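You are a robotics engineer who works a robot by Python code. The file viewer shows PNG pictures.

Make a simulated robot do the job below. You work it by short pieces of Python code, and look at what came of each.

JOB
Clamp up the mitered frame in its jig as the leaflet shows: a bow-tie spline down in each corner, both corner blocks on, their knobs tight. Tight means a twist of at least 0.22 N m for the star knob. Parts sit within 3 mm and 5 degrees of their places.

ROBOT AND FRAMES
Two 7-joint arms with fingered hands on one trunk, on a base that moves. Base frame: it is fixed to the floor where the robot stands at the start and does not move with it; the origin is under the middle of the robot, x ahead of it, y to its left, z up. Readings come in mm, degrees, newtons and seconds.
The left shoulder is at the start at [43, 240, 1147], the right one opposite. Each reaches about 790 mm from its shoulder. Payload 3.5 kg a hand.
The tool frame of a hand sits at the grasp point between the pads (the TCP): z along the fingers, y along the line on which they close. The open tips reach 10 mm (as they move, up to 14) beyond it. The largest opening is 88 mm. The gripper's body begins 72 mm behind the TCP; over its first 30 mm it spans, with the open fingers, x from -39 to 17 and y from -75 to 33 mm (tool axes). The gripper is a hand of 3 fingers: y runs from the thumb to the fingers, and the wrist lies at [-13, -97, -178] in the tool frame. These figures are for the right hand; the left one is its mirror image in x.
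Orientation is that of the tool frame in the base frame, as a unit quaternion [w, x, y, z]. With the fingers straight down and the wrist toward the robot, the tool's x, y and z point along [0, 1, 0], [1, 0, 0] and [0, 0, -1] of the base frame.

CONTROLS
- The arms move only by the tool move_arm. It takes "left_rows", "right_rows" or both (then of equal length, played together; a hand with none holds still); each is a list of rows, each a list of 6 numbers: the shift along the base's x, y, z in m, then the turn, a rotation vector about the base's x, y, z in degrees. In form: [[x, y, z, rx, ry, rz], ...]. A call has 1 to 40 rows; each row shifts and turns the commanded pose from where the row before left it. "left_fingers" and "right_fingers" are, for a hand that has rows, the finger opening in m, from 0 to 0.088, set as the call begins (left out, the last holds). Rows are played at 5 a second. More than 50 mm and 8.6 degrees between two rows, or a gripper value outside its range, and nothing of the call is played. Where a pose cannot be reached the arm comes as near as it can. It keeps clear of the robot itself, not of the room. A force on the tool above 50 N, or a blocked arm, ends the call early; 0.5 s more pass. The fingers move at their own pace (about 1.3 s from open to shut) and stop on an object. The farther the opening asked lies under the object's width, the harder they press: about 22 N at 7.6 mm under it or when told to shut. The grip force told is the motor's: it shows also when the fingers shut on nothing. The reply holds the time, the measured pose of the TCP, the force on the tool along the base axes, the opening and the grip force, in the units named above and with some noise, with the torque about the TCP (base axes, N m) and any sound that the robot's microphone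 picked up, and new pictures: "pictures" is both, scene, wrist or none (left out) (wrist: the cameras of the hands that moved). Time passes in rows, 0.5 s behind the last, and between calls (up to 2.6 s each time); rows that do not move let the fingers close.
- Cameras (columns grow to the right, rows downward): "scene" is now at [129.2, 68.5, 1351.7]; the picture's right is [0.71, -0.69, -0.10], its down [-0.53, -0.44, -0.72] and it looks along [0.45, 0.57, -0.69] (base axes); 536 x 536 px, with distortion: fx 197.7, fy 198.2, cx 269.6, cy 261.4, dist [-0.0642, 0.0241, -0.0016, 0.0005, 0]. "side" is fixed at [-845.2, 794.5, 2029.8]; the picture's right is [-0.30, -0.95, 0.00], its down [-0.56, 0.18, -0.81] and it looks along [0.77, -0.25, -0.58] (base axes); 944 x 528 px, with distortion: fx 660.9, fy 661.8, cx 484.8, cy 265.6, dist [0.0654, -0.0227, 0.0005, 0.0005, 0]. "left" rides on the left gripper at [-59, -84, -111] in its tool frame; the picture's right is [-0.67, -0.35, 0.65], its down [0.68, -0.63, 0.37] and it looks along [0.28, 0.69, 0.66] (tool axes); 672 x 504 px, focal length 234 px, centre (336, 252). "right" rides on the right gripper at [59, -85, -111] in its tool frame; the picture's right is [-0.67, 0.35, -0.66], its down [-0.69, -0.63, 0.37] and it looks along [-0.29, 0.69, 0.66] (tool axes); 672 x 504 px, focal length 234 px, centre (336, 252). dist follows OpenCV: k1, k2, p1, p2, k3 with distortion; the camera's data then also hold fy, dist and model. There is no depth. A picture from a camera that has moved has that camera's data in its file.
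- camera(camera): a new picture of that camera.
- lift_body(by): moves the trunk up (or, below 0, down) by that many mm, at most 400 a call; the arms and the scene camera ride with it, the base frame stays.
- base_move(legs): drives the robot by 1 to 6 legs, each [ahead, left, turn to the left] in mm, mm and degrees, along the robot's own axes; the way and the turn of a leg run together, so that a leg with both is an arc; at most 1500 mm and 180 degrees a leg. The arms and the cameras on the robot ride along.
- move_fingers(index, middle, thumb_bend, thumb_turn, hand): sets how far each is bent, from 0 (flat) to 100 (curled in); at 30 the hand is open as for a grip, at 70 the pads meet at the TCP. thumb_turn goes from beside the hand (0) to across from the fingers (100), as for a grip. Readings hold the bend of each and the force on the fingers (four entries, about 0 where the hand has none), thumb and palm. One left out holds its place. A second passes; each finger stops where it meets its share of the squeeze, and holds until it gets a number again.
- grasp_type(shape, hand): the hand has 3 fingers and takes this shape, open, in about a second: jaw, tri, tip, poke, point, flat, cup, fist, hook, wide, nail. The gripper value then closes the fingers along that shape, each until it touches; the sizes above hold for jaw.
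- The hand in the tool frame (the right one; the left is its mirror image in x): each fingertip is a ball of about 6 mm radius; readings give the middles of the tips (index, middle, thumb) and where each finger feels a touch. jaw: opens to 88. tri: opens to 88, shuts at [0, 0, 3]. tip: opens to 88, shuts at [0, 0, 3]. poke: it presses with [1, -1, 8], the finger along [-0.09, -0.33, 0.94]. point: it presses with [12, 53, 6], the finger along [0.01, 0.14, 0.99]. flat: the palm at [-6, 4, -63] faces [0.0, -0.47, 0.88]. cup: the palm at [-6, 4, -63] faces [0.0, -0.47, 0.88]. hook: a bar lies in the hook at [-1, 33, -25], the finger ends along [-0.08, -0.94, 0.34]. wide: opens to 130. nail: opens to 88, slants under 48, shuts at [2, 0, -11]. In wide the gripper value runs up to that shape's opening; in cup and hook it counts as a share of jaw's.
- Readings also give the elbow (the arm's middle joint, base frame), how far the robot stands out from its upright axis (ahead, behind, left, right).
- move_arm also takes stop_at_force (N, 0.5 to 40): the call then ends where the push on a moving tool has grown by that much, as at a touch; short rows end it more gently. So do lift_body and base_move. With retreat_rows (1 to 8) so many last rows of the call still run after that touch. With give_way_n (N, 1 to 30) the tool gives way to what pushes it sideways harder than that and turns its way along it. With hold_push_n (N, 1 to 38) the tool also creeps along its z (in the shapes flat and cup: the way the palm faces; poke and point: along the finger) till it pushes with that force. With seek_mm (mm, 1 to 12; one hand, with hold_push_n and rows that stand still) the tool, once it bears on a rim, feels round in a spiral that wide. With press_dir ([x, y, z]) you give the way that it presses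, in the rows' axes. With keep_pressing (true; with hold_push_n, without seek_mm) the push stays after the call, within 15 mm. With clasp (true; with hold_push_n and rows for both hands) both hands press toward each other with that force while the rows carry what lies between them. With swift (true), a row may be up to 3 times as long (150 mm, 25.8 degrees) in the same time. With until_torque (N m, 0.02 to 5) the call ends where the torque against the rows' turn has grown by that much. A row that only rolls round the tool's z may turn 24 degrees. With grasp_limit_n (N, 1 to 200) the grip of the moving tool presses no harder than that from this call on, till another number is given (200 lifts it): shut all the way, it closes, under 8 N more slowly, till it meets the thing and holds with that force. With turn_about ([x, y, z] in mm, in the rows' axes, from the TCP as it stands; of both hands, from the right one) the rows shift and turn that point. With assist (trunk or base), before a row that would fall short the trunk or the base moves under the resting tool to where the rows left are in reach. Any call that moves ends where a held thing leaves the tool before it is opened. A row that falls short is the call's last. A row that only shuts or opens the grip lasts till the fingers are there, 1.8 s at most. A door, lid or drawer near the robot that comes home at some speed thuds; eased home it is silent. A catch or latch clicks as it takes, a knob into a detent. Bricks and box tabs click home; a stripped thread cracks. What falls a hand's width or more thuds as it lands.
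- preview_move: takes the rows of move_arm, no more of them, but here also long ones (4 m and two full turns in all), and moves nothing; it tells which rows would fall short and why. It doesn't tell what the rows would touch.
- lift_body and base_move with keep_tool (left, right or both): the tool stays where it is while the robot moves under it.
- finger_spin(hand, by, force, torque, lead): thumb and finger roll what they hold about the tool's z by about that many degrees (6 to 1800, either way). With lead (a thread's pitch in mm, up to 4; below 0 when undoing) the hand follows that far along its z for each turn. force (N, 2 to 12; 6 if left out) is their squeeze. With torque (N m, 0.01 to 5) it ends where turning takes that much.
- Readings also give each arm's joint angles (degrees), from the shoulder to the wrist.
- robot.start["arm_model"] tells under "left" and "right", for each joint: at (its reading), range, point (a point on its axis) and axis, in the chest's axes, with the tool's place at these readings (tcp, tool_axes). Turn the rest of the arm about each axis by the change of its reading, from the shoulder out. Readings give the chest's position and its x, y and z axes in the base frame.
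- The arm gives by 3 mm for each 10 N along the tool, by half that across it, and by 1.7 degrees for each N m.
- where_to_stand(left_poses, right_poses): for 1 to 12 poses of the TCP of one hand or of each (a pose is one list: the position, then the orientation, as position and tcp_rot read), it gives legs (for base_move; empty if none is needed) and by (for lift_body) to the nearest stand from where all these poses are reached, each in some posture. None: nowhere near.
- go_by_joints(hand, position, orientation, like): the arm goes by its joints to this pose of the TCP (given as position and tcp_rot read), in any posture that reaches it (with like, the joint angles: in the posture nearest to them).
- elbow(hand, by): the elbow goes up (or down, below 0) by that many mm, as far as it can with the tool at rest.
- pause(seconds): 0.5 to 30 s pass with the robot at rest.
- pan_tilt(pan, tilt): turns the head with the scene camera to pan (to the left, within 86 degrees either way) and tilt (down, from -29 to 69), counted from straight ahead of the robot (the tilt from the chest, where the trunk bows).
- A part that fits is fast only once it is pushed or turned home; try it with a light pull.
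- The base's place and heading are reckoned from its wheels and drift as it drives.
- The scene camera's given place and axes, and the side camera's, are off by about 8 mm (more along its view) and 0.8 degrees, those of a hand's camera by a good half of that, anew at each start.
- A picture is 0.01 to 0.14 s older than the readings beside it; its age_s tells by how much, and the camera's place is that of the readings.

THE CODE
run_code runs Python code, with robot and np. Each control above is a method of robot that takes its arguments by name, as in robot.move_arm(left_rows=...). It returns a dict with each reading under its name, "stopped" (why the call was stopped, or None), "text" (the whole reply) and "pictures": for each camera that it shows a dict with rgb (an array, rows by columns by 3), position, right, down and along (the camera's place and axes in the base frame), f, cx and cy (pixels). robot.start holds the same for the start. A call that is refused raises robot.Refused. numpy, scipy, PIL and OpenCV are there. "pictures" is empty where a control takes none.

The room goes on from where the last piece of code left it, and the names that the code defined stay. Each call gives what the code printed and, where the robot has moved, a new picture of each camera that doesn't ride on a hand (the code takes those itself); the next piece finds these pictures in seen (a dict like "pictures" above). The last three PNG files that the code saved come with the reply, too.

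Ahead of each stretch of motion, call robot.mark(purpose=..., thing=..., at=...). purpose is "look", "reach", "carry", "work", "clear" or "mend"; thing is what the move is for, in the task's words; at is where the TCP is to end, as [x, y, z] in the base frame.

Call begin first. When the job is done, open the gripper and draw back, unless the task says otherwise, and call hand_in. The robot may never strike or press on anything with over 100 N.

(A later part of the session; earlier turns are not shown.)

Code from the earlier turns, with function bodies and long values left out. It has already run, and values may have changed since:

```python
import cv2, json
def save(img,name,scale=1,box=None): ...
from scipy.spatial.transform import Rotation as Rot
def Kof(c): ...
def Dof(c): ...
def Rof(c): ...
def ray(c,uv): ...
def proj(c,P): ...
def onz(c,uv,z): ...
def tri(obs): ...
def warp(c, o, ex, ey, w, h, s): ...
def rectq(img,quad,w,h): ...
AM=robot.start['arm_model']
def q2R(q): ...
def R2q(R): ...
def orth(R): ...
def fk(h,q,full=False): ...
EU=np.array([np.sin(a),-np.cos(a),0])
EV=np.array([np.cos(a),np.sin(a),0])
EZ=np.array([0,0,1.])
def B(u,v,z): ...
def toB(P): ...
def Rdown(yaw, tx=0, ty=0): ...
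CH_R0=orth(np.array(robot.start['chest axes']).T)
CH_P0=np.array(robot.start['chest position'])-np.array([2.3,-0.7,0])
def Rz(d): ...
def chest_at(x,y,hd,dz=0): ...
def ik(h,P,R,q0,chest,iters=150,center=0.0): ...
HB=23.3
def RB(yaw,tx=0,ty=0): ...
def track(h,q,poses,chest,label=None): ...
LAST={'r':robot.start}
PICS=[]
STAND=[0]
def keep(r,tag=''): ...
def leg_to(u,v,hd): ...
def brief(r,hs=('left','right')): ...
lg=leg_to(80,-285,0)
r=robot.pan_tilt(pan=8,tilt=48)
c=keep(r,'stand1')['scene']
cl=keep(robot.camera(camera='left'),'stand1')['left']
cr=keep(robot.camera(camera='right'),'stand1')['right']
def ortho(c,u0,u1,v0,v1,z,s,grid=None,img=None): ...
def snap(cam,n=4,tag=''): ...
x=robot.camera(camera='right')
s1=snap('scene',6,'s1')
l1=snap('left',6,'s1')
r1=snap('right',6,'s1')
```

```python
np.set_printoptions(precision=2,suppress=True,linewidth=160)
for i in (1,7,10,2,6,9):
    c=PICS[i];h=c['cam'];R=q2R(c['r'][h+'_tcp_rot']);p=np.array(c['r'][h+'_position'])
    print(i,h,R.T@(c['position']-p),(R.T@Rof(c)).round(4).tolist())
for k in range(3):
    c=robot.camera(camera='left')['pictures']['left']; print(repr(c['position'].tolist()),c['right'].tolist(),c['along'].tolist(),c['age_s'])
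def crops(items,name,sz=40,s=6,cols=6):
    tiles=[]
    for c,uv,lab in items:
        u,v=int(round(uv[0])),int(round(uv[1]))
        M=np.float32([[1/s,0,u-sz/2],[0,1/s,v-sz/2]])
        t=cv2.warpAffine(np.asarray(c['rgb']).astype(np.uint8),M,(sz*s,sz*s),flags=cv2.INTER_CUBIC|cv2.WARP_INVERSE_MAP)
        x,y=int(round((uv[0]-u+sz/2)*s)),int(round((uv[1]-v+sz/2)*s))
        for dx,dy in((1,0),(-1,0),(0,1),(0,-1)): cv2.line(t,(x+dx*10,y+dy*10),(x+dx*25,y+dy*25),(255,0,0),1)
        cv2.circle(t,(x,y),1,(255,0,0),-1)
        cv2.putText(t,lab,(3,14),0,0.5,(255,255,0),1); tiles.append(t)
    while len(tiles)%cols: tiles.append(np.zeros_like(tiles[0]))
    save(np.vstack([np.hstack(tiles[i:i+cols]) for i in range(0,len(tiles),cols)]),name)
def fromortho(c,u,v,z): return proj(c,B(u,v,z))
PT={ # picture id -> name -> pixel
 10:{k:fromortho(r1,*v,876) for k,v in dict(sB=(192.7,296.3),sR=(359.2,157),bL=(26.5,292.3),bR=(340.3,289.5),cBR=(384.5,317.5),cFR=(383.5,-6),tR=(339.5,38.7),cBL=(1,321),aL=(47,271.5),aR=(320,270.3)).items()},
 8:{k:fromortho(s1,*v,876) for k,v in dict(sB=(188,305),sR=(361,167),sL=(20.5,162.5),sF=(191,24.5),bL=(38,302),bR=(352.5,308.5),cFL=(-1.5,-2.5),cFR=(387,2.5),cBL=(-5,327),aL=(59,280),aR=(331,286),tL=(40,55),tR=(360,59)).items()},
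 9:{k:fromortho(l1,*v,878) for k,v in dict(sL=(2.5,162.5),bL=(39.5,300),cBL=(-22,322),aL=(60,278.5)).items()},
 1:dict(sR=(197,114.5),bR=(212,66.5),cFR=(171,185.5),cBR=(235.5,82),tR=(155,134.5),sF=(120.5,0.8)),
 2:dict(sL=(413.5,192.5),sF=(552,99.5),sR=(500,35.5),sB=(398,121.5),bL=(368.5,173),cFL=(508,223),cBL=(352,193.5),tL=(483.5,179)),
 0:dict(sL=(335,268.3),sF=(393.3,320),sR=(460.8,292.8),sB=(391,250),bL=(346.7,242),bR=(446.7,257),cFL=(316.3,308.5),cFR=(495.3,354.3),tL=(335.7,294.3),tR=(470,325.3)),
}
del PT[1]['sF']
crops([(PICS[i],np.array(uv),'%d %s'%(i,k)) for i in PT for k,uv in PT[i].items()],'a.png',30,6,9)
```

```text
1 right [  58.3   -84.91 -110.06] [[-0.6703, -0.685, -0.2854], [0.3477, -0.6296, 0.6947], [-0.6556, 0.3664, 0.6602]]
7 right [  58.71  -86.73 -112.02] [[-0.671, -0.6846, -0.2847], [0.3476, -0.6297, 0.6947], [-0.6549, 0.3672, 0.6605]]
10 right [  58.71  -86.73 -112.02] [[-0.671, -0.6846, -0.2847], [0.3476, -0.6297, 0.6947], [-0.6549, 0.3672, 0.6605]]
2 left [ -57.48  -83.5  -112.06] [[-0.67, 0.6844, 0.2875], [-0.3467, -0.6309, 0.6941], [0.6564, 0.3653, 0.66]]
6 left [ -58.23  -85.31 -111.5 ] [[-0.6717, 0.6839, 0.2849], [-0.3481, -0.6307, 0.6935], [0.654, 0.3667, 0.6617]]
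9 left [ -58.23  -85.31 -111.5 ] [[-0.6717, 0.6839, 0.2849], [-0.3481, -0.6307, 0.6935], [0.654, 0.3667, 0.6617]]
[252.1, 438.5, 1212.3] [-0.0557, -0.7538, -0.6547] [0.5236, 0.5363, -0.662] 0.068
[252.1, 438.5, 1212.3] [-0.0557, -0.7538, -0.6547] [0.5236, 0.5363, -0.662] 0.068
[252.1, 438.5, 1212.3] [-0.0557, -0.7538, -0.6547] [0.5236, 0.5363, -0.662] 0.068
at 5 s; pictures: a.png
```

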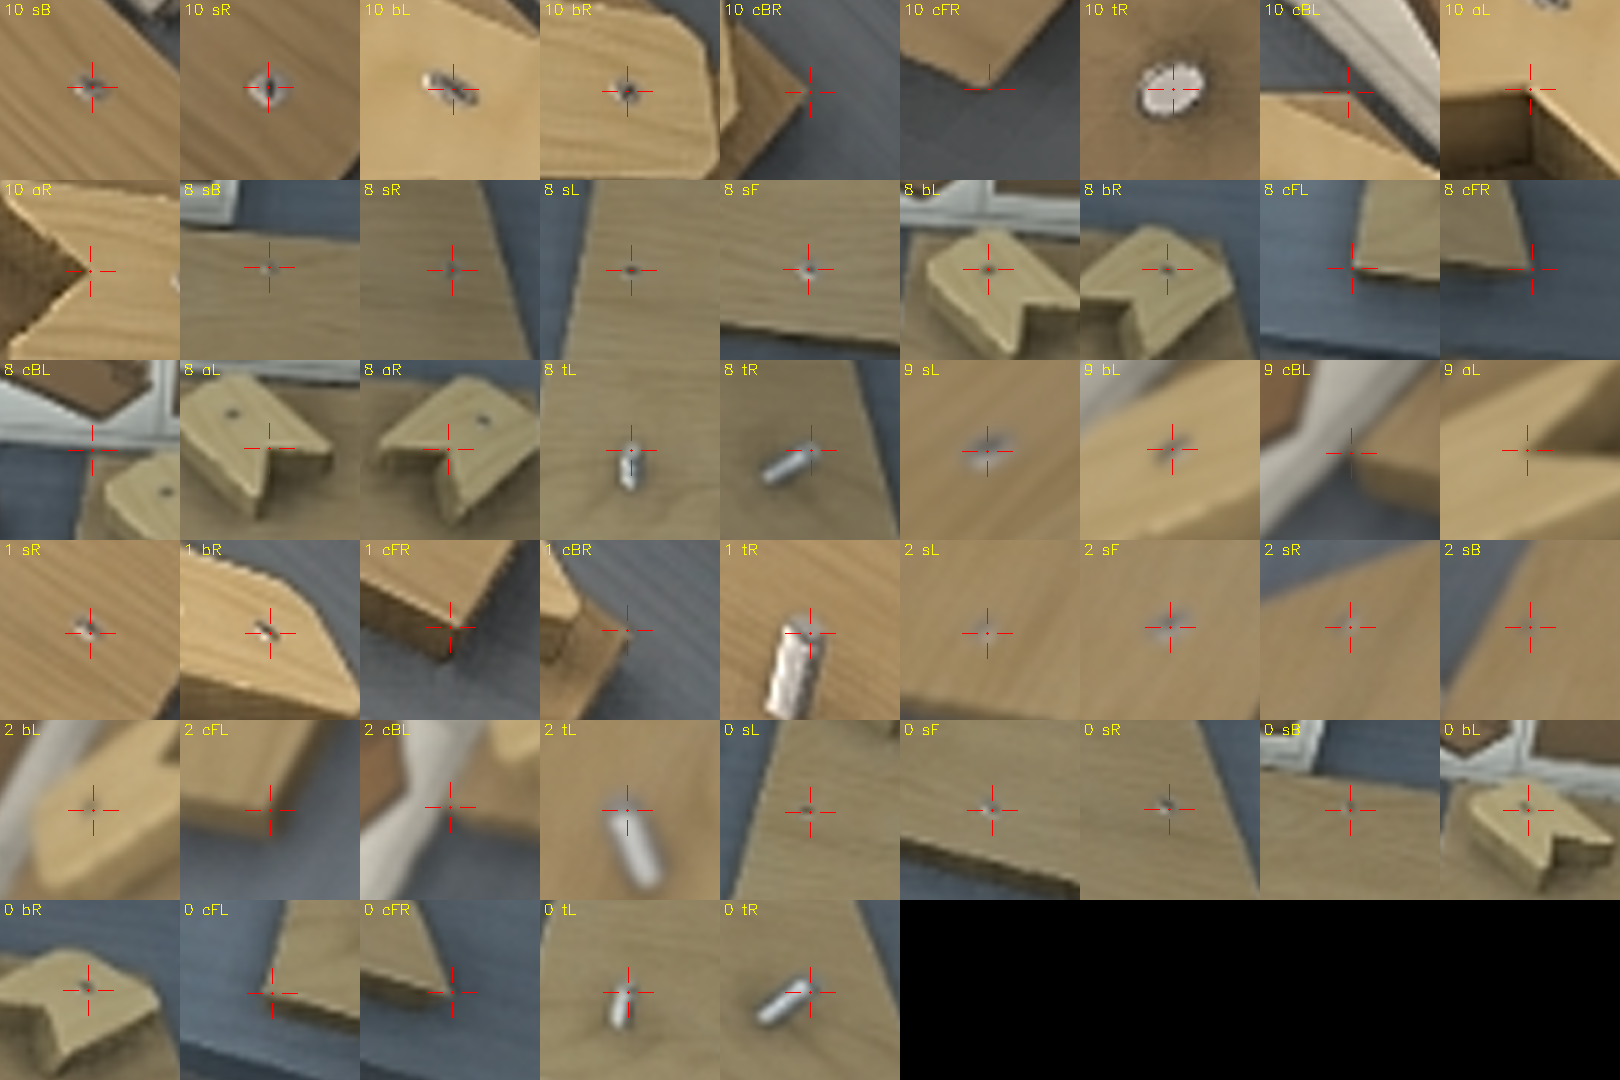

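```python
src=r'''
PAR={}; PRI={}
def addp(n,v,s=None,mean=None):
    if n not in PAR or True:
        PAR[n]=float(v)
        if s is not None: PRI[n]=(float(v if mean is None else mean),s)
def rv2R(v):
    t=np.sqrt(v[0]**2+v[1]**2+v[2]**2)
    K=np.array([[0,-v[2],v[1]],[v[2],0,-v[0]],[-v[1],v[0],0]])
    if t<1e-9: return np.eye(3)+K
    return np.eye(3)+np.sin(t)/t*K+(1-np.cos(t))/t**2*K@K
MB=np.array([EU,EV,EZ])
def RzB(d):
    a=np.radians(d); c,s=np.cos(a),np.sin(a); return np.array([[c,-s,0],[s,c,0],[0,0,1.]])
STP={}
def drift(st,p):
    # odometry bench coords -> true bench coords
    if 'st%d_u'%st not in p: return np.eye(3),np.zeros(3)
    R=RzB(p['st%d_a'%st]); c0=STP[st]
    return R,c0-R@c0+np.array([p['st%d_u'%st],p['st%d_v'%st],p.get('st%d_z'%st,0)])
def campose(c,p):
    if '_R' not in c: c['_R']=MB@Rof(c); c['_t']=toB(c['position'])
    R,t=c['_R'],c['_t']; k=c['cam']
    t=t+R@np.array([p[k+'_tx'],p[k+'_ty'],p[k+'_tz']])
    R=R@rv2R(np.radians([p[k+'_rx'],p[k+'_ry'],p[k+'_rz']]))
    n='p%d_'%c['id']
    if n+'tx' in p:
        t=t+np.array([p[n+'tx'],p[n+'ty'],p[n+'tz']]); R=rv2R(np.radians([p[n+'rx'],p[n+'ry'],p[n+'rz']]))@R
    if k!='side':
        D,d=drift(c['stand'],p); R=D@R; t=D@t+d
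    return R,t
def pj(c,Rt,X):
    R,t=Rt; q=(X-t)@R; z=np.maximum(q[...,2],1e-3); x=q[...,0]/z; y=q[...,1]/z
    if 'dist' in c:
        k1,k2,p1,p2,k3=c['dist']; r2=x*x+y*y; f=1+k1*r2+k2*r2**2
        x,y=x*f+2*p1*x*y+p2*(r2+2*x*x),y*f+p1*(r2+2*y*y)+2*p2*x*y
    return np.stack([c['f']*x+c['cx']+p_off[0],c.get('fy',c['f'])*y+c['cy']+p_off[1]],-1)
p_off=[0,0]
def fixed(c,p=None):
    R,t=campose(c,p or PAR); Rw=MB.T@R
    d={k:v for k,v in c.items() if k not in('_R','_t')}
    d.update(position=B(*t),right=Rw[:,0],down=Rw[:,1],along=Rw[:,2]); return d
def opose(o,p,c=None):
    if o+'_rx' in p:   # held: in the camera's frame via nominal tool frame
        R,t=toolpose(c,p)
        return R@rv2R(np.radians([p[o+'_rx'],p[o+'_ry'],0]))@RzB(p[o+'_a'])@np.diag([1,-1,-1.]), t+R@np.array([p[o+'_u'],p[o+'_v'],p[o+'_z']])
    z=p[OBJ[o]['z']] if isinstance(OBJ[o]['z'],str) else OBJ[o]['z'](p)
    return RzB(p[o+'_a']),np.array([p[o+'_u'],p[o+'_v'],z])
MOUNT={}
def toolpose(c,p):
    h=c['cam']; 
    R,t=c['_R'],c['_t']; n='p%d_'%c['id']
    if n+'tx' in p:
        t=t+np.array([p[n+'tx'],p[n+'ty'],p[n+'tz']]); R=rv2R(np.radians([p[n+'rx'],p[n+'ry'],p[n+'rz']]))@R
    D,d=drift(c['stand'],p); R=D@R; t=D@t+d
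    Rm,tm=MOUNT[h]; Rt=R@Rm.T
    return Rt,t-Rt@tm
def sh_jig(p):
    W,D=p['jW']/2,p['jD']/2; out=[(np.array([[-W,-D],[W,-D],[W,D],[-W,D]]),-p['jT'],0.)]
    b=blockpoly(p)
    for s in(-1,1):
        R=RzB(90-45*s)[:2,:2]; out.append((b@R.T+np.array([s*p['aX'],p['aY']]),0.,p['bH']))
    return out
def blockpoly(p):
    # apex at origin, +x away from the frame
    w,n,l,ch=p['bW']/2,p['bN'],p['bL'],p['bC']
    return np.array([[0,0],[-n,-n],[-n,-w],[l-ch,-w],[l,-w+ch],[l,w-ch],[l-ch,w],[-n,w],[-n,n]])
def sh_block(p): return [(blockpoly(p),0.,p['bH'])]
def railpoly(L,p):
    # origin: middle of the long edge, +y outward; slot on each miter
    w=p['rW']; s=np.sqrt(.5); e=np.array([-s,-s]); n=np.array([-s,s]); tip=np.array([L/2,0]); m=tip+e*p['slP']
    a,b,d=p['slA']/2,p['slB']/2,p['slD']
    r=[tip+e*w/s,m+e*a,m+e*b+n*d,m-e*b+n*d,m-e*a,tip]
    l=[x*np.array([-1,1]) for x in r[::-1]]
    return np.array(r+l)
def sh_long(p): return [(railpoly(p['rL'],p),0.,p['rT'])]
def sh_short(p): return [(railpoly(p['rS'],p),0.,p['rT'])]
def sh_spline(p):
    a,b,d=p['spA']/2,p['spB']/2,p['spD']
    return [(np.array([[d,-b],[d,b],[0,a],[-d,b],[-d,-b],[0,-a]]),0.,p['spH'])]
def pts_jig(p):
    W,D=p['jW']/2,p['jD']/2; i=p['jI']; s=np.sqrt(.5)*p['bS']; zs=p['scZ']
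    return dict(sB=(0,D-i,zs),sF=(0,-D+i,zs),sL=(-W+i,0,zs),sR=(W-i,0,zs),cFL=(-W,-D,0),cFR=(W,-D,0),cBL=(-W,D,0),cBR=(W,D,0),
      bL=(-p['aX']-s,p['aY']+s,p['bH']+zs),bR=(p['aX']+s,p['aY']+s,p['bH']+zs),aL=(-p['aX'],p['aY'],p['bH']),aR=(p['aX'],p['aY'],p['bH']),
      tL=(-p['tX'],-p['tY'],p['tH']),tR=(p['tX'],-p['tY'],p['tH']))
OBJ={}
def verts(o,p,c=None):
    R,t=opose(o,p,c); out=[]
    for poly,z0,z1 in OBJ[o]['shape'](p):
        n=len(poly); out.append(np.c_[poly,np.full(n,z1)]); out.append(np.c_[poly,np.full(n,z0)])
    return np.vstack(out)@R.T+t
def occluded(X,cam,objs,p,c):
    occ=np.zeros(len(X),bool)
    for o in objs:
        R,t=opose(o,p,c); Xl=(X-t)@R; cl=(cam-t)@R; d=cl-Xl; L=np.linalg.norm(d,axis=1)[:,None]; d=d/L
        for poly,z0,z1 in OBJ[o]['shape'](p):
            for s in np.r_[0.8,1.5,np.arange(3,70,2.5)]:
                Y=Xl+d*s; m=(Y[:,2]>z0+0.15)&(Y[:,2]<z1-0.15)&~occ
                if not m.any(): continue
                x,y=Y[m,0][:,None],Y[m,1][:,None]; a=poly; b=np.roll(poly,-1,0)
                cr=((a[:,1]>y)!=(b[:,1]>y))&(x<(b[:,0]-a[:,0])*(y-a[:,1])/(b[:,1]-a[:,1]+1e-12)+a[:,0])
                ins=cr.sum(1)%2==1; idx=np.where(m)[0]; occ[idx[ins]]=True
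    return occ
def edge_samples(c,o,p,step=2.5,kinds='tvb',endpx=2.0):
    Rt=campose(c,p); V=verts(o,p,c); R,t=opose(o,p,c); cl=(Rt[1]-t)@R; E=[]; k=0
    for poly,z0,z1 in OBJ[o]['shape'](p):
        n=len(poly); e=np.roll(poly,-1,0)-poly; nr=np.c_[e[:,1],-e[:,0]]; nr/=np.linalg.norm(nr,axis=1)[:,None]+1e-9
        fv=((cl[:2]-poly)*nr).sum(1)>0
        for i in range(n):
            j=(i+1)%n
            if 't' in kinds: E.append((k+i,k+j,0 if not fv[i] else 1,k+n+i,k+n+j) if fv[i] else (k+i,k+j,0,-1,-1))
            if 'b' in kinds and fv[i]: E.append((k+n+i,k+n+j,2,k+i,k+j))
            if 'v' in kinds and fv[i]!=fv[i-1]: E.append((k+i,k+n+i,3,-1,-1))
        k+=2*n
    S_=[]
    uv=pj(c,Rt,V); dep=(V-Rt[1])@Rt[0][:,2]
    for i,j,kind,i2,j2 in E:
        if dep[i]<20 and dep[j]<20: continue
        ts=np.linspace(0,1,200); X=V[i]+ts[:,None]*(V[j]-V[i]); ok=(X-Rt[1])@Rt[0][:,2]>20
        ts=ts[ok]; w=pj(c,Rt,X[ok]); 
        if len(ts)<2: continue
        cum=np.r_[0,np.cumsum(np.linalg.norm(np.diff(w,axis=0),axis=1))]
        if cum[-1]<2*endpx+0.5 or cum[-1]>5000: continue
        m=max(1,int((cum[-1]-2*endpx)/step)); m=min(m,60); ss=endpx+(np.arange(m)+.5)*(cum[-1]-2*endpx)/m
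        for tt in np.interp(ss,cum,ts): S_.append((i,j,tt,kind,i2,j2))
    if not S_: return None
    S_=np.array(S_); I=S_[:,0].astype(int); J=S_[:,1].astype(int); T=S_[:,2]; K=S_[:,3].astype(int)
    X=V[I]+T[:,None]*(V[J]-V[I]); w=pj(c,Rt,X); dd=V[J]-V[I]; dd/=np.linalg.norm(dd,axis=1)[:,None]
    tg=pj(c,Rt,X+dd*.5)-w; tg/=np.linalg.norm(tg,axis=1)[:,None]+1e-12; N=np.c_[tg[:,1],-tg[:,0]]
    I2=S_[:,4].astype(int); J2=S_[:,5].astype(int)
    gap=np.where(I2>=0,np.abs(((pj(c,Rt,V[I2]+T[:,None]*(V[J2]-V[I2]))-w)*N).sum(1)),99)
    h,wd=c['rgb'].shape[:2]; ok=(w[:,0]>5)&(w[:,0]<wd-6)&(w[:,1]>5)&(w[:,1]<h-6)
    ok&=~occluded(X,Rt[1],c.get('objs',[o]),p,c)
    if c.get('mask') is not None:
        ok[ok]&=~c['mask'][w[ok,1].round().astype(int),w[ok,0].round().astype(int)]
    return dict(I=I[ok],J=J[ok],T=T[ok],K=K[ok],w=w[ok],N=N[ok],gap=gap[ok],X=X[ok])
from scipy.ndimage import map_coordinates, gaussian_filter, gaussian_filter1d
def find_edges(c,o,p,rng=3.0,thr=3.0,kinds='tv',mingap=None):
    e=edge_samples(c,o,p,kinds=kinds)
    if e is None or len(e['I'])==0: return None
    if mingap is None: mingap=3.5 if c['cam']=='left' else 2.2
    img=np.asarray(c['rgb'],np.float32); ds=np.arange(-rng-2,rng+2.01,0.25); N=e['N']; Tg=np.c_[-N[:,1],N[:,0]]
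    prof=0
    for a in(-1.2,-.6,0,.6,1.2):
        Q=(e['w'][:,None]+ds[None,:,None]*N[:,None]+a*Tg[:,None]).astype(np.float32)
        prof=prof+np.stack([map_coordinates(img[...,k],[Q[...,1],Q[...,0]],order=1,mode='nearest') for k in range(3)],-1)/5
    g=gaussian_filter1d(prof,2.0,axis=1,order=1)*4
    gm=g.mean(2,keepdims=True); G=np.sqrt(gm[...,0]**2+4*((g-gm)**2).mean(2))
    pk=(G[:,1:-1]>G[:,:-2])&(G[:,1:-1]>=G[:,2:])&(np.abs(ds[1:-1])<=rng)
    sc=np.where(pk,G[:,1:-1]*np.exp(-.5*(ds[1:-1]/rng)**2*2),0); k=sc.argmax(1)+1; ar=np.arange(len(k))
    a,b,d=G[ar,k-1],G[ar,k],G[ar,k+1]; off=ds[k]+0.25*0.5*(a-d)/(a-2*b+d-1e-9)
    ok=(sc.max(1)>0)&(b>thr)&(e['gap']>mingap)
    out={kk:v[ok] for kk,v in e.items()}; out['m']=(e['w']+off[:,None]*N)[ok]; out['g']=b[ok]
    return out
EDG={}; PTS={}
def resid_pic(i,p):
    c=PICS[i]; Rt=campose(c,p); out=[]
    for o,e in EDG.get(i,{}).items():
        if e is None or len(e['I'])==0: continue
        V=verts(o,p,c); X=V[e['I']]+e['T'][:,None]*(V[e['J']]-V[e['I']])
        out.append(((pj(c,Rt,X)-e['m'])*e['N']).sum(1)/np.where(e['K']==2,2.0,1.0)/e.get('sig',0.8))
    for o,d in PTS.get(i,{}).items():
        if not d: continue
        R,t=opose(o,p,c); L=OBJ[o]['pts'](p); X=np.array([L[k] for k in d],float)@R.T+t
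        sg=np.array([0.35 if k[0] in 'sbh' else 0.7 for k in d])[:,None]
        out.append(((pj(c,Rt,X)-np.array([d[k] for k in d]))/sg).ravel())
    return np.concatenate(out) if out else np.zeros(0)
class Spy(dict):
    def __init__(s,d): dict.__init__(s,d); s.used=set()
    def __getitem__(s,k): s.used.add(k); return dict.__getitem__(s,k)
    def get(s,k,d=None):
        s.used.add(k); return dict.get(s,k,d)
EXTRA=[]
def solve(ids,free=None,iters=6,verbose=True,extra=True):
    global COV
    fs=[(lambda p,i=i:resid_pic(i,p)) for i in ids]+(EXTRA if extra else []); nid=len(ids)
    used=[]
    for f in fs:
        s=Spy(PAR); f(s); used.append(s.used)
    names=[n for n in PAR if any(n in u for u in used) and (free is None or free(n)) and n not in LOCK]
    ix={n:k for k,n in enumerate(names)}
    for it in range(iters):
        H=np.zeros((len(names),)*2); g=np.zeros(len(names))
        for kf,(f,u) in enumerate(zip(fs,used)):
            r=np.atleast_1d(f(PAR)); ns=[n for n in names if n in u]
            if len(r)==0 or not ns: continue
            J=np.zeros((len(r),len(ns)))
            for k,n in enumerate(ns):
                v=PAR[n]; PAR[n]=v+1e-3; J[:,k]=(f(PAR)-r)/1e-3; PAR[n]=v
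            w=1/(1+(r/(1.0 if it>0 else 3.0))**2) if kf<nid and ROB[0] else np.ones(len(r))
            k=[ix[n] for n in ns]; H[np.ix_(k,k)]+=J.T@(J*w[:,None]); g[k]+=J.T@(r*w)
        for n in names:
            m,s=PRI.get(n,(PAR[n],100.)); H[ix[n],ix[n]]+=1/s**2; g[ix[n]]+=(PAR[n]-m)/s**2
        d=-np.linalg.solve(H,g)
        for n in names: PAR[n]+=d[ix[n]]
        if np.abs(d).max()<0.01: break
    COV=dict(zip(names,np.sqrt(np.diag(np.linalg.inv(H)))))
    if verbose: print('rms',{i:(len(resid_pic(i,PAR)),round(float(np.median(np.abs(resid_pic(i,PAR)))),2)) for i in ids if len(resid_pic(i,PAR))})
ROB=[True]; LOCK=set(); COV={}
def show(*pre):
    for a in pre: print('  '.join('%s %.2f(%.2f)'%(n,PAR[n],COV.get(n,0)) for n in PAR if n.startswith(a)))
def overlay(c,objs=None,box=None,s=4,kinds='tvb',meas=False,gain=1.0):
    objs=objs or c.get('objs'); h,w=c['rgb'].shape[:2]; es=[edge_samples(c,o,PAR,step=1.2,kinds=kinds,endpx=0) for o in objs]
    es=[e for e in es if e is not None and len(e['I'])]
    if box is None:
        W=np.vstack([e['w'] for e in es]); box=(max(0,int(W[:,0].min())-12),max(0,int(W[:,1].min())-12),min(w,int(W[:,0].max())+12),min(h,int(W[:,1].max())+12))
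    M=np.float32([[1/s,0,box[0]],[0,1/s,box[1]]])
    im=cv2.warpAffine(np.clip(255*(np.asarray(c['rgb'])/255.)**(1/gain),0,255).astype(np.uint8),M,(int((box[2]-box[0])*s),int((box[3]-box[1])*s)),flags=cv2.INTER_CUBIC|cv2.WARP_INVERSE_MAP)
    def dot(x,col):
        x=(x-box[:2])*s; cv2.circle(im,(int(round(x[0]*4)),int(round(x[1]*4))),3,col,-1,cv2.LINE_AA,2)
    for e in es:
        for x,k in zip(e['w'],e['K']): dot(x,(0,255,0) if k!=2 else (0,200,255))
    for o in objs:
        if 'pts' in OBJ[o]:
            R,t=opose(o,PAR,c)
            for x in pj(c,campose(c,PAR),np.array(list(OBJ[o]['pts'](PAR).values()),float)@R.T+t):
                if np.abs(x).max()<5000: dot(x,(255,0,0))
        if meas and EDG.get(c['id'],{}).get(o) is not None:
            for x in EDG[c['id']][o]['m']: dot(x,(255,0,255))
    return im
def tile(ims,name,W=1900):
    rows=[];cur=[];x=0
    for im in ims:
        if x+im.shape[1]>W and cur: rows.append(cur);cur=[];x=0
        cur.append(im);x+=im.shape[1]+4
    rows.append(cur); Wm=max(sum(i.shape[1]+4 for i in r) for r in rows)
    out=np.zeros((sum(max(i.shape[0] for i in r)+4 for r in rows),Wm,3),np.uint8);y=0
    for r in rows:
        x=0
        for im in r: out[y:y+im.shape[0],x:x+im.shape[1]]=im; x+=im.shape[1]+4
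        y+=max(i.shape[0] for i in r)+4
    save(out,name)
def addpic(c,st=0.25,sr=0.06):
    for k in('tx','ty','tz'): addp('p%d_%s'%(c['id'],k),0,st)
    for k in('rx','ry','rz'): addp('p%d_%s'%(c['id'],k),0,sr)
def addstand(st,r,s=6,sa=0.6,init=(0,0,0)):
    STP[st]=toB(list(r['robot x, y, heading'][:2])+[0.]); addp('st%d_u'%st,init[0],s); addp('st%d_v'%st,init[1],s); addp('st%d_a'%st,init[2],sa)
def addobj(o,shape,u,v,a,z,pts=None):
    OBJ[o]=dict(shape=shape,z=z); addp(o+'_u',u); addp(o+'_v',v); addp(o+'_a',a)
    if pts: OBJ[o]['pts']=pts
'''
exec(src)
for k,(st,sr) in dict(left=(3,.35),right=(3,.35),scene=(6,.6),side=(6,.6)).items():
    for n in('tx','ty','tz'): addp(k+'_'+n,0,st)
    for n in('rx','ry','rz'): addp(k+'_'+n,0,sr)
for n,v,s in [('jW',390,10),('jD',330,10),('jT',12,3),('jI',25,3),('aX',130,5),('aY',100,5),('bH',18,4),('bW',50,4),('bN',22,3),('bL',50,4),('bC',8,2),('bS',28,4),('scZ',0.4,.3),('tX',150,5),('tY',120,5),('tH',30,6),('zj',870,20),
   ('rL',260,5),('rS',200,5),('rW',40,3),('rT',16,3),('slP',30,3),('slA',8,2),('slB',15,2),('slD',13,2),('spA',7,2),('spB',14,2),('spD',12,2),('spH',28,4)]: addp(n,v,s)
addobj('jig',sh_jig,190,160,0,'zj',pts_jig)
addstand(0,robot.start,3,0.3)
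for i in PT: PTS[i]={'jig':{k:np.array(v,float) for k,v in PT[i].items()}}; addpic(PICS[i])
ids=list(PT); ROB[0]=False; solve(ids); ROB[0]=True; solve(ids)
show('left','right','scene','st0','j','a','b','t','z')
```

```text
rms {10: (20, 0.33), 8: (26, 0.31), 9: (8, 0.25), 1: (10, 0.87), 2: (16, 0.5), 0: (20, 0.34)}
rms {10: (20, 0.36), 8: (26, 0.3), 9: (8, 0.21), 1: (10, 0.85), 2: (16, 0.37), 0: (20, 0.34)}
left_tx 1.41(2.24)  left_ty 0.04(2.15)  left_tz -2.75(2.04)  left_rx 0.35(0.20)  left_ry 0.17(0.20)  left_rz -0.03(0.19)
right_tx -0.36(2.41)  right_ty -2.11(2.20)  right_tz 1.67(2.11)  right_rx 0.50(0.20)  right_ry 0.37(0.22)  right_rz -0.04(0.16)
scene_tx -4.49(2.30)  scene_ty -1.48(3.04)  scene_tz 0.69(2.21)  scene_rx -0.13(0.23)  scene_ry 0.03(0.22)  scene_rz 0.86(0.18)
st0_u 1.04(1.45)  st0_v -1.01(1.34)  st0_a 0.15(0.12)
jW 393.54(2.36)  jD 332.79(2.29)  jT 12.00(0.00)  jI 24.78(0.38)  jig_u 187.32(2.18)  jig_v 166.34(2.47)  jig_a -0.18(0.19)
aX 131.26(0.90)  aY 101.08(0.86)
bH 20.82(0.52)  bW 50.00(0.00)  bN 22.00(0.00)  bL 50.00(0.00)  bC 8.00(0.00)  bS 28.49(0.67)
tX 152.00(0.94)  tY 121.26(0.95)  tH 28.09(1.11)
zj 867.95(3.14)
at 5 s; pictures: none, as the robot has not moved
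```

```python
for h,ii in(('right',(1,7)),('left',(2,6))):
    Rs=[];ts=[]
    for i in ii:
        c=PICS[i];R=q2R(c['r'][h+'_tcp_rot']);p=np.array(c['r'][h+'_position']); Rs.append(R.T@Rof(c)); ts.append(R.T@(c['position']-p))
    MOUNT[h]=(orth(np.mean(Rs,0)),np.array([59 if h=='right' else -59,-84.5,-111.]))
def handmask(c):
    if c['cam'] not in('left','right'): return None
    im=cv2.GaussianBlur(np.asarray(c['rgb'],np.float32),(0,0),1.0); R_,G_,B_=im[...,0],im[...,1],im[...,2]
    body=np.array([[0,222],[60,238],[125,266],[150,245],[200,220],[262,208],[272,225],[262,255],[300,285],[322,320],[300,355],[232,322],[200,370],[172,400],[160,450],[110,504],[0,504]])
    zone=np.array([[150,200],[300,190],[370,230],[420,330],[420,410],[350,410],[200,380]])
    if c['cam']=='right': body[:,0]=672-body[:,0]; zone[:,0]=672-zone[:,0]
    m=np.zeros(im.shape[:2],np.uint8); z=m.copy(); cv2.fillPoly(z,[zone],1)
    mint=(G_>R_+9)&(G_>B_+1)&(G_>70); mx=im.max(2); mn=im.min(2)
    dark=(mx<78)&(mx-mn<9)
    m[(mint|dark)&(z>0)]=1; m=cv2.morphologyEx(m,cv2.MORPH_OPEN,np.ones((3,3),np.uint8)); m=cv2.morphologyEx(m,cv2.MORPH_CLOSE,np.ones((9,9),np.uint8))
    cv2.fillPoly(m,[body],1)
    return cv2.dilate(m,cv2.getStructuringElement(cv2.MORPH_ELLIPSE,(9,9)))>0
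ztab=lambda p:p['zj']-p['jT']
def init_rail(o,shape,c,z,tipR,tipL):
    # tips of the long edge seen from above with outward = +y: right tip, left tip (pixels)
    f=fixed(c); a=toB(onz(f,tipR,z)); b=toB(onz(f,tipL,z)); m=(a+b)/2
    addobj(o,shape,m[0],m[1],np.degrees(np.arctan2(*(a-b)[1::-1])),ztab); print(o,m,PAR[o+'_a'],np.linalg.norm(a-b))
zt=PAR['zj']-12+16
init_rail('A',sh_long,l1,zt,fromortho(l1,-281,50,878),fromortho(l1,-302,310,878))
init_rail('B',sh_short,l1,zt,fromortho(l1,-89,102,878),fromortho(l1,-69,297,878))
init_rail('C',sh_short,s1,zt,fromortho(s1,-537,263,876),fromortho(s1,-345,200,876))
for i in (0,1,2,8,9,10):
    PICS[i]['mask']=handmask(PICS[i]); PICS[i]['objs']=['jig','A','B','C']
tile([overlay(l1,s=3.5),overlay(PICS[2],['A','B','C'],s=3)],'a.png')
tile([overlay(r1,['jig'],s=3.5)],'b.png')
tile([overlay(s1,s=5)],'c.png')
```

```text
A [-288.44  183.41  871.95] -85.62686805213698 266.77496051477544
B [-70.82 202.99 871.95] -96.16611258898905 201.11754370653088
C [-452.35  242.89  871.95] 160.9602945166544 206.79557793203108
at 5 s; pictures: a.png, b.png, c.png
```

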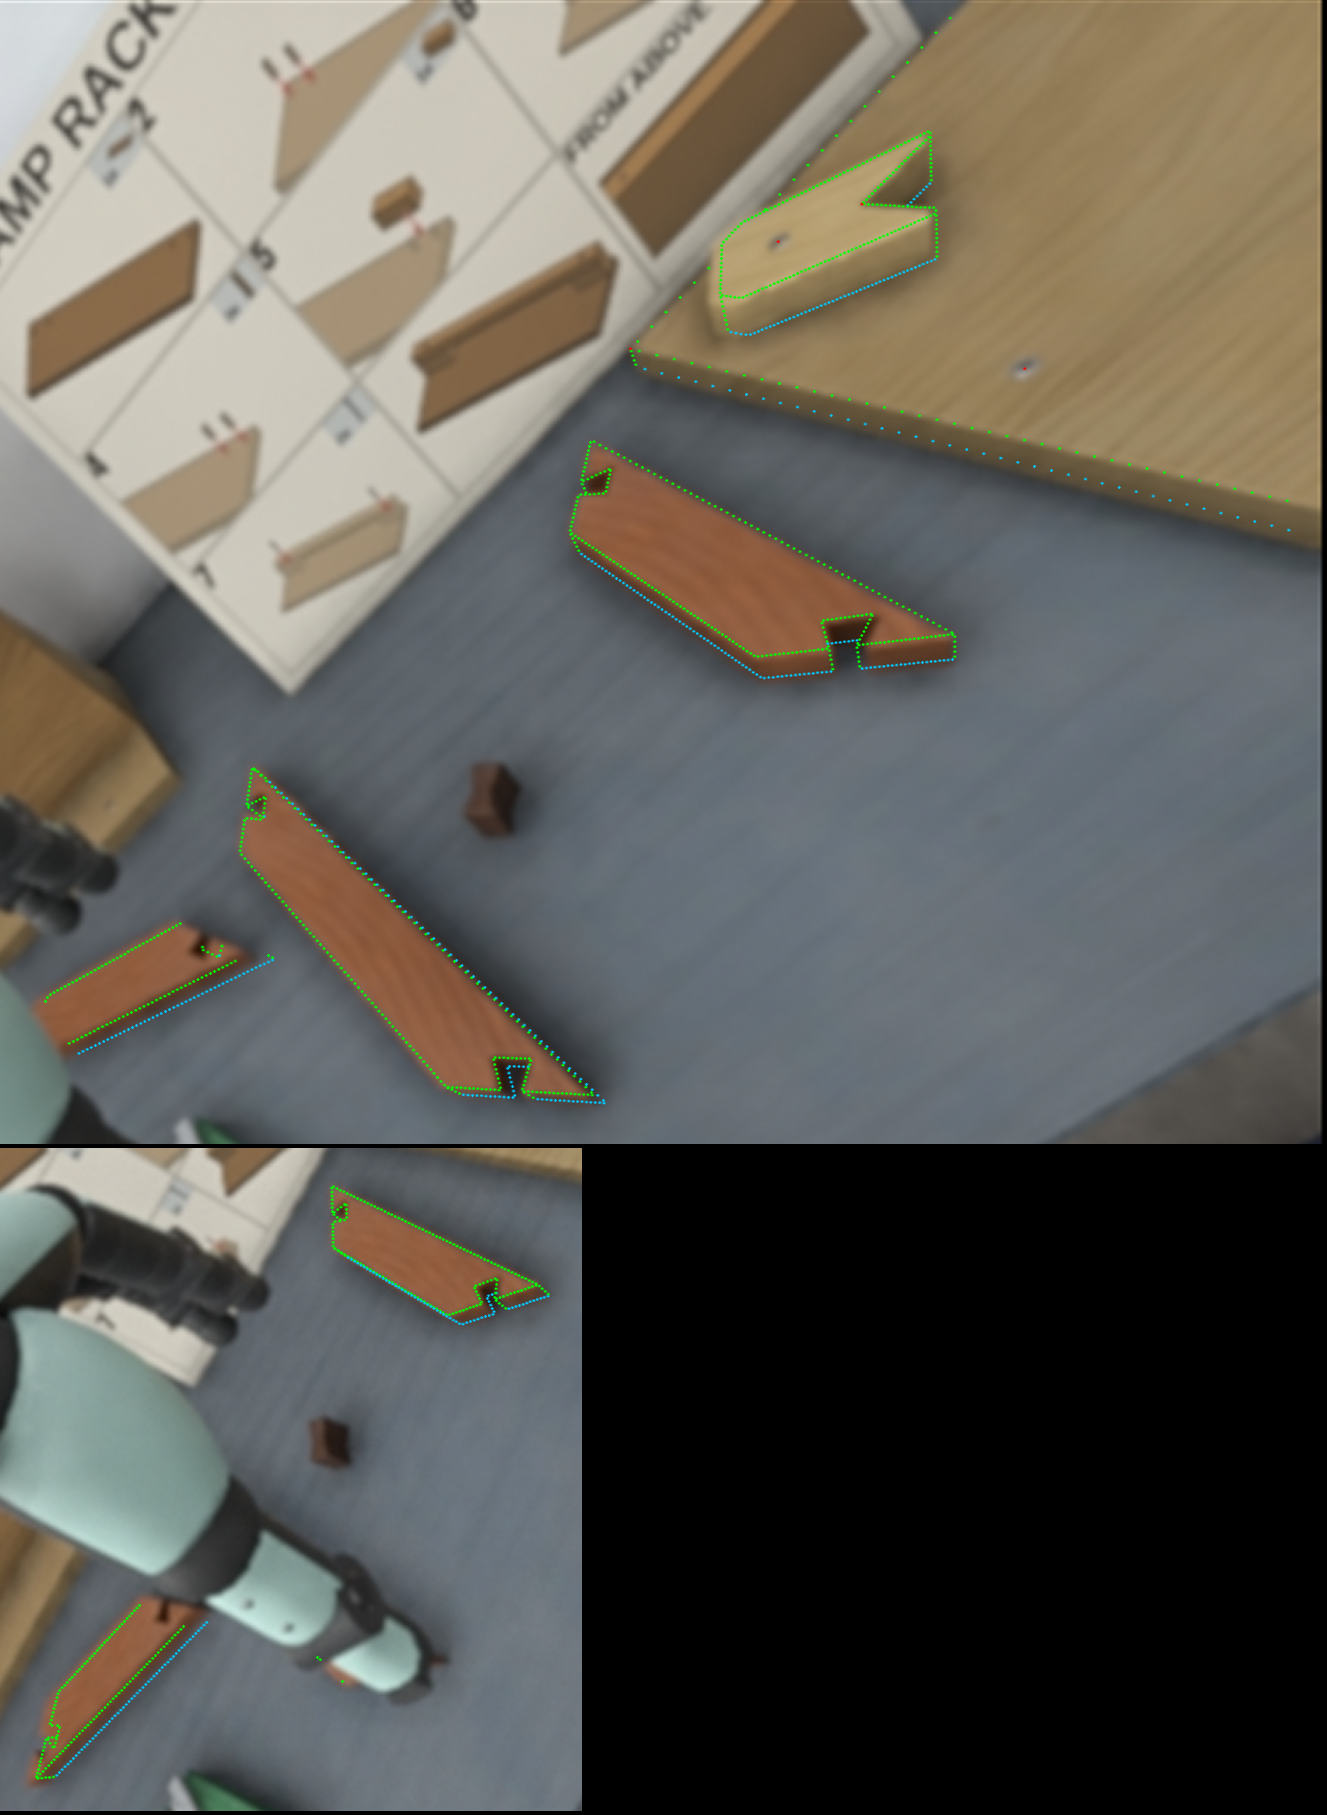

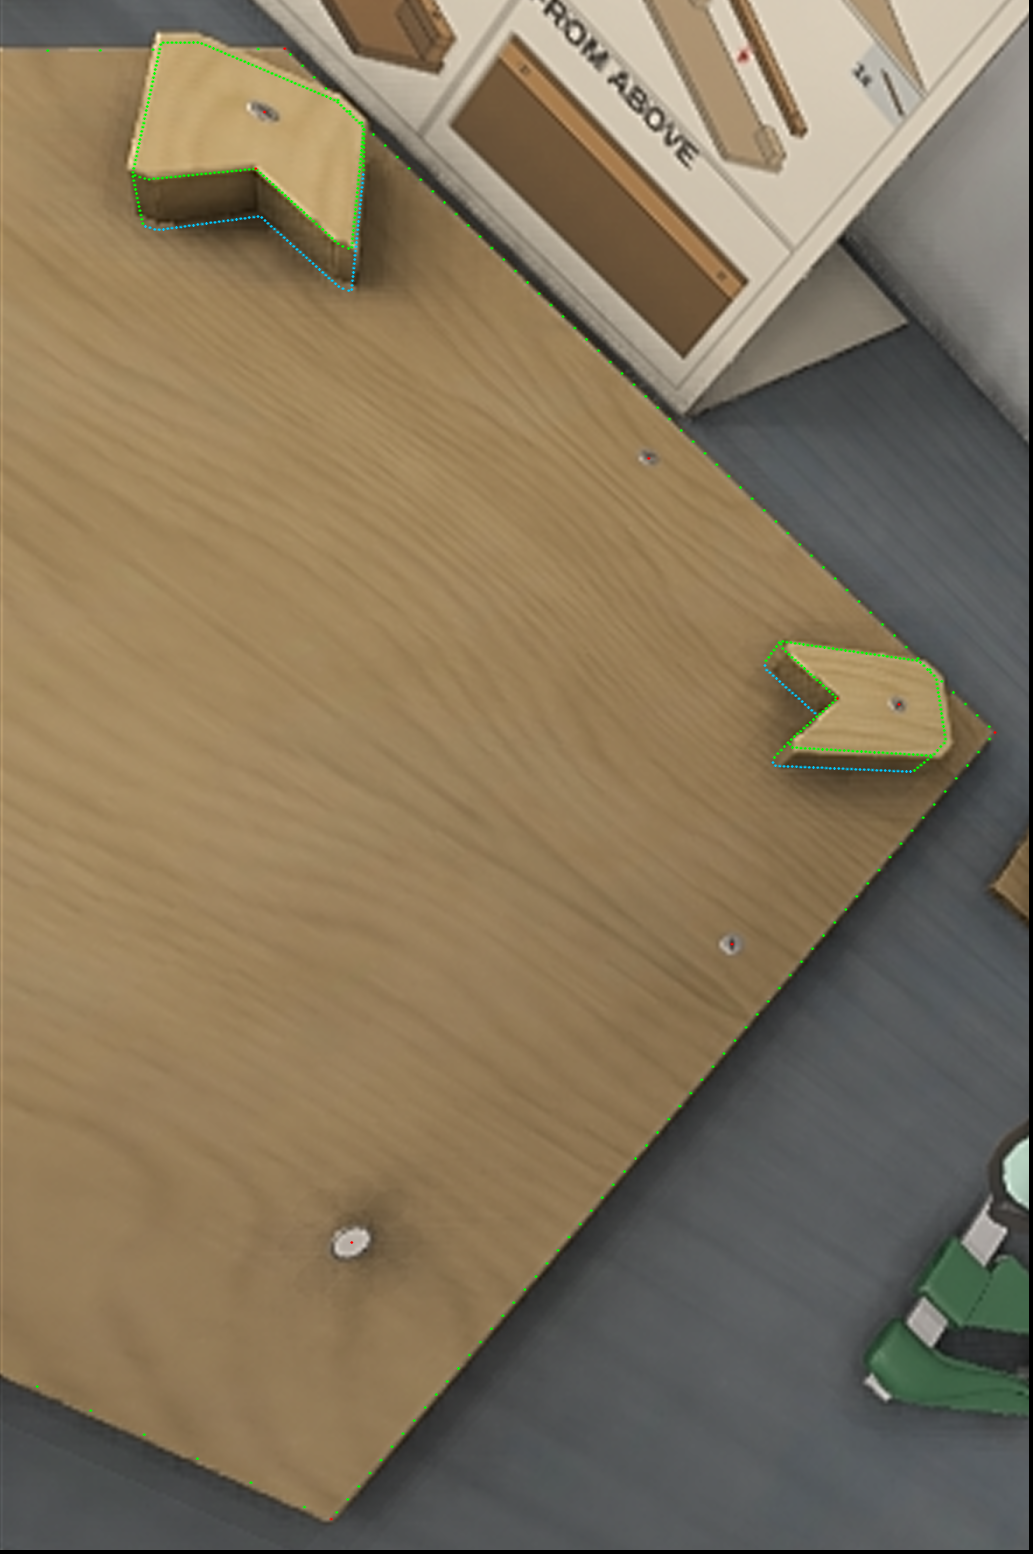

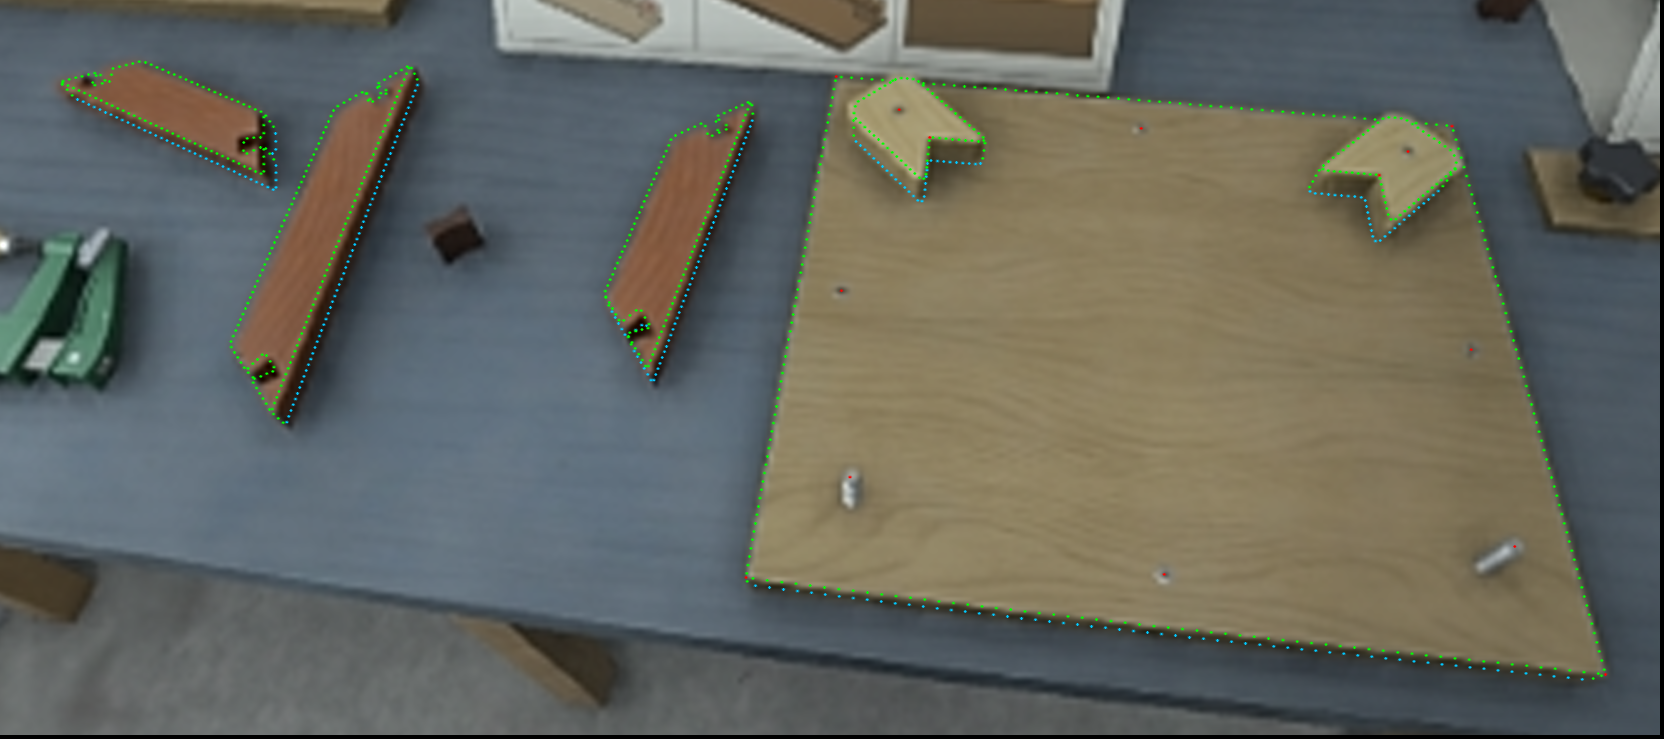

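```python
import time
def refit(ids,rngs=(3,2,1.5),free=None,kinds='tvb',objs=None,allids=None,**kw):
    for rg in rngs:
        for i in ids:
            c=PICS[i]; EDG.setdefault(i,{})
            for o in (objs or c.get('fit',c['objs'])):
                if o in c['objs']: EDG[i][o]=find_edges(c,o,PAR,rng=rg,kinds=kinds)
        solve(allids or ids,free=free,iters=4,verbose=(rg==rngs[-1]),**kw)
PICS[0]['objs']=['jig','A','B']; PICS[1]['objs']=['jig']; PICS[10]['objs']=['jig']; PICS[2]['objs']=['jig','B','C']
PAR['jT']=15;PRI['jT']=(15,3); PAR['C_u']-=4; PAR['bL']=53
t0=time.time(); ALL=[0,1,2,8,9,10]
refit(ALL,(4,3,2,1.5)); print(time.time()-t0)
show('left','right','scene','st0','j','a','b','t','z','rL','rS','rW','rT','sl','A','B','C')
tile([overlay(l1,['A','B','C'],s=5),overlay(r1,['jig'],box=(25,35,120,125),s=7),overlay(r1,['jig'],box=(210,205,290,265),s=8)],'a.png')
```

```text
rms {0: (323, 0.13), 1: (112, 0.13), 2: (484, 0.12), 8: (301, 0.13), 9: (437, 0.13), 10: (296, 0.15)}
6.340697288513184
left_tx 3.25(1.90)  left_ty -0.34(1.93)  left_tz -3.61(1.84)  left_rx 0.29(0.14)  left_ry 0.30(0.12)  left_rz -0.25(0.13)
right_tx 0.02(2.23)  right_ty 0.39(1.82)  right_tz 0.89(1.94)  right_rx 0.53(0.13)  right_ry 0.61(0.13)  right_rz -0.03(0.13)
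scene_tx -2.15(1.40)  scene_ty -1.74(2.07)  scene_tz -1.25(1.74)  scene_rx -0.20(0.12)  scene_ry 0.02(0.14)  scene_rz 1.05(0.15)
st0_u 1.31(1.02)  st0_v -0.17(1.04)  st0_a 0.09(0.07)
jW 394.74(2.00)  jD 333.57(1.77)  jT 16.04(0.37)  jI 24.91(0.25)  jig_u 189.91(1.80)  jig_v 165.43(2.20)  jig_a -0.22(0.18)
aX 131.83(0.69)  aY 101.89(0.58)
bH 19.78(0.24)  bW 52.64(0.38)  bN 20.39(0.43)  bL 54.21(0.44)  bC 8.29(0.66)  bS 28.38(0.39)
tX 152.19(0.86)  tY 121.32(0.78)  tH 28.20(1.00)
zj 868.01(2.73)
rL 262.98(1.92)
rS 202.94(1.31)
rW 40.83(0.30)
rT 16.09(0.50)
slP 28.96(0.41)  slA 9.31(0.84)  slB 14.87(1.21)  slD 13.28(0.49)
A_u -286.68(2.44)  A_v 185.25(2.50)  A_a -86.19(0.25)
B_u -67.53(1.85)  B_v 203.67(2.34)  B_a -96.20(0.22)
C_u -461.92(3.44)  C_v 248.42(2.98)  C_a 162.33(0.32)
at 5 s; pictures: a.png
```

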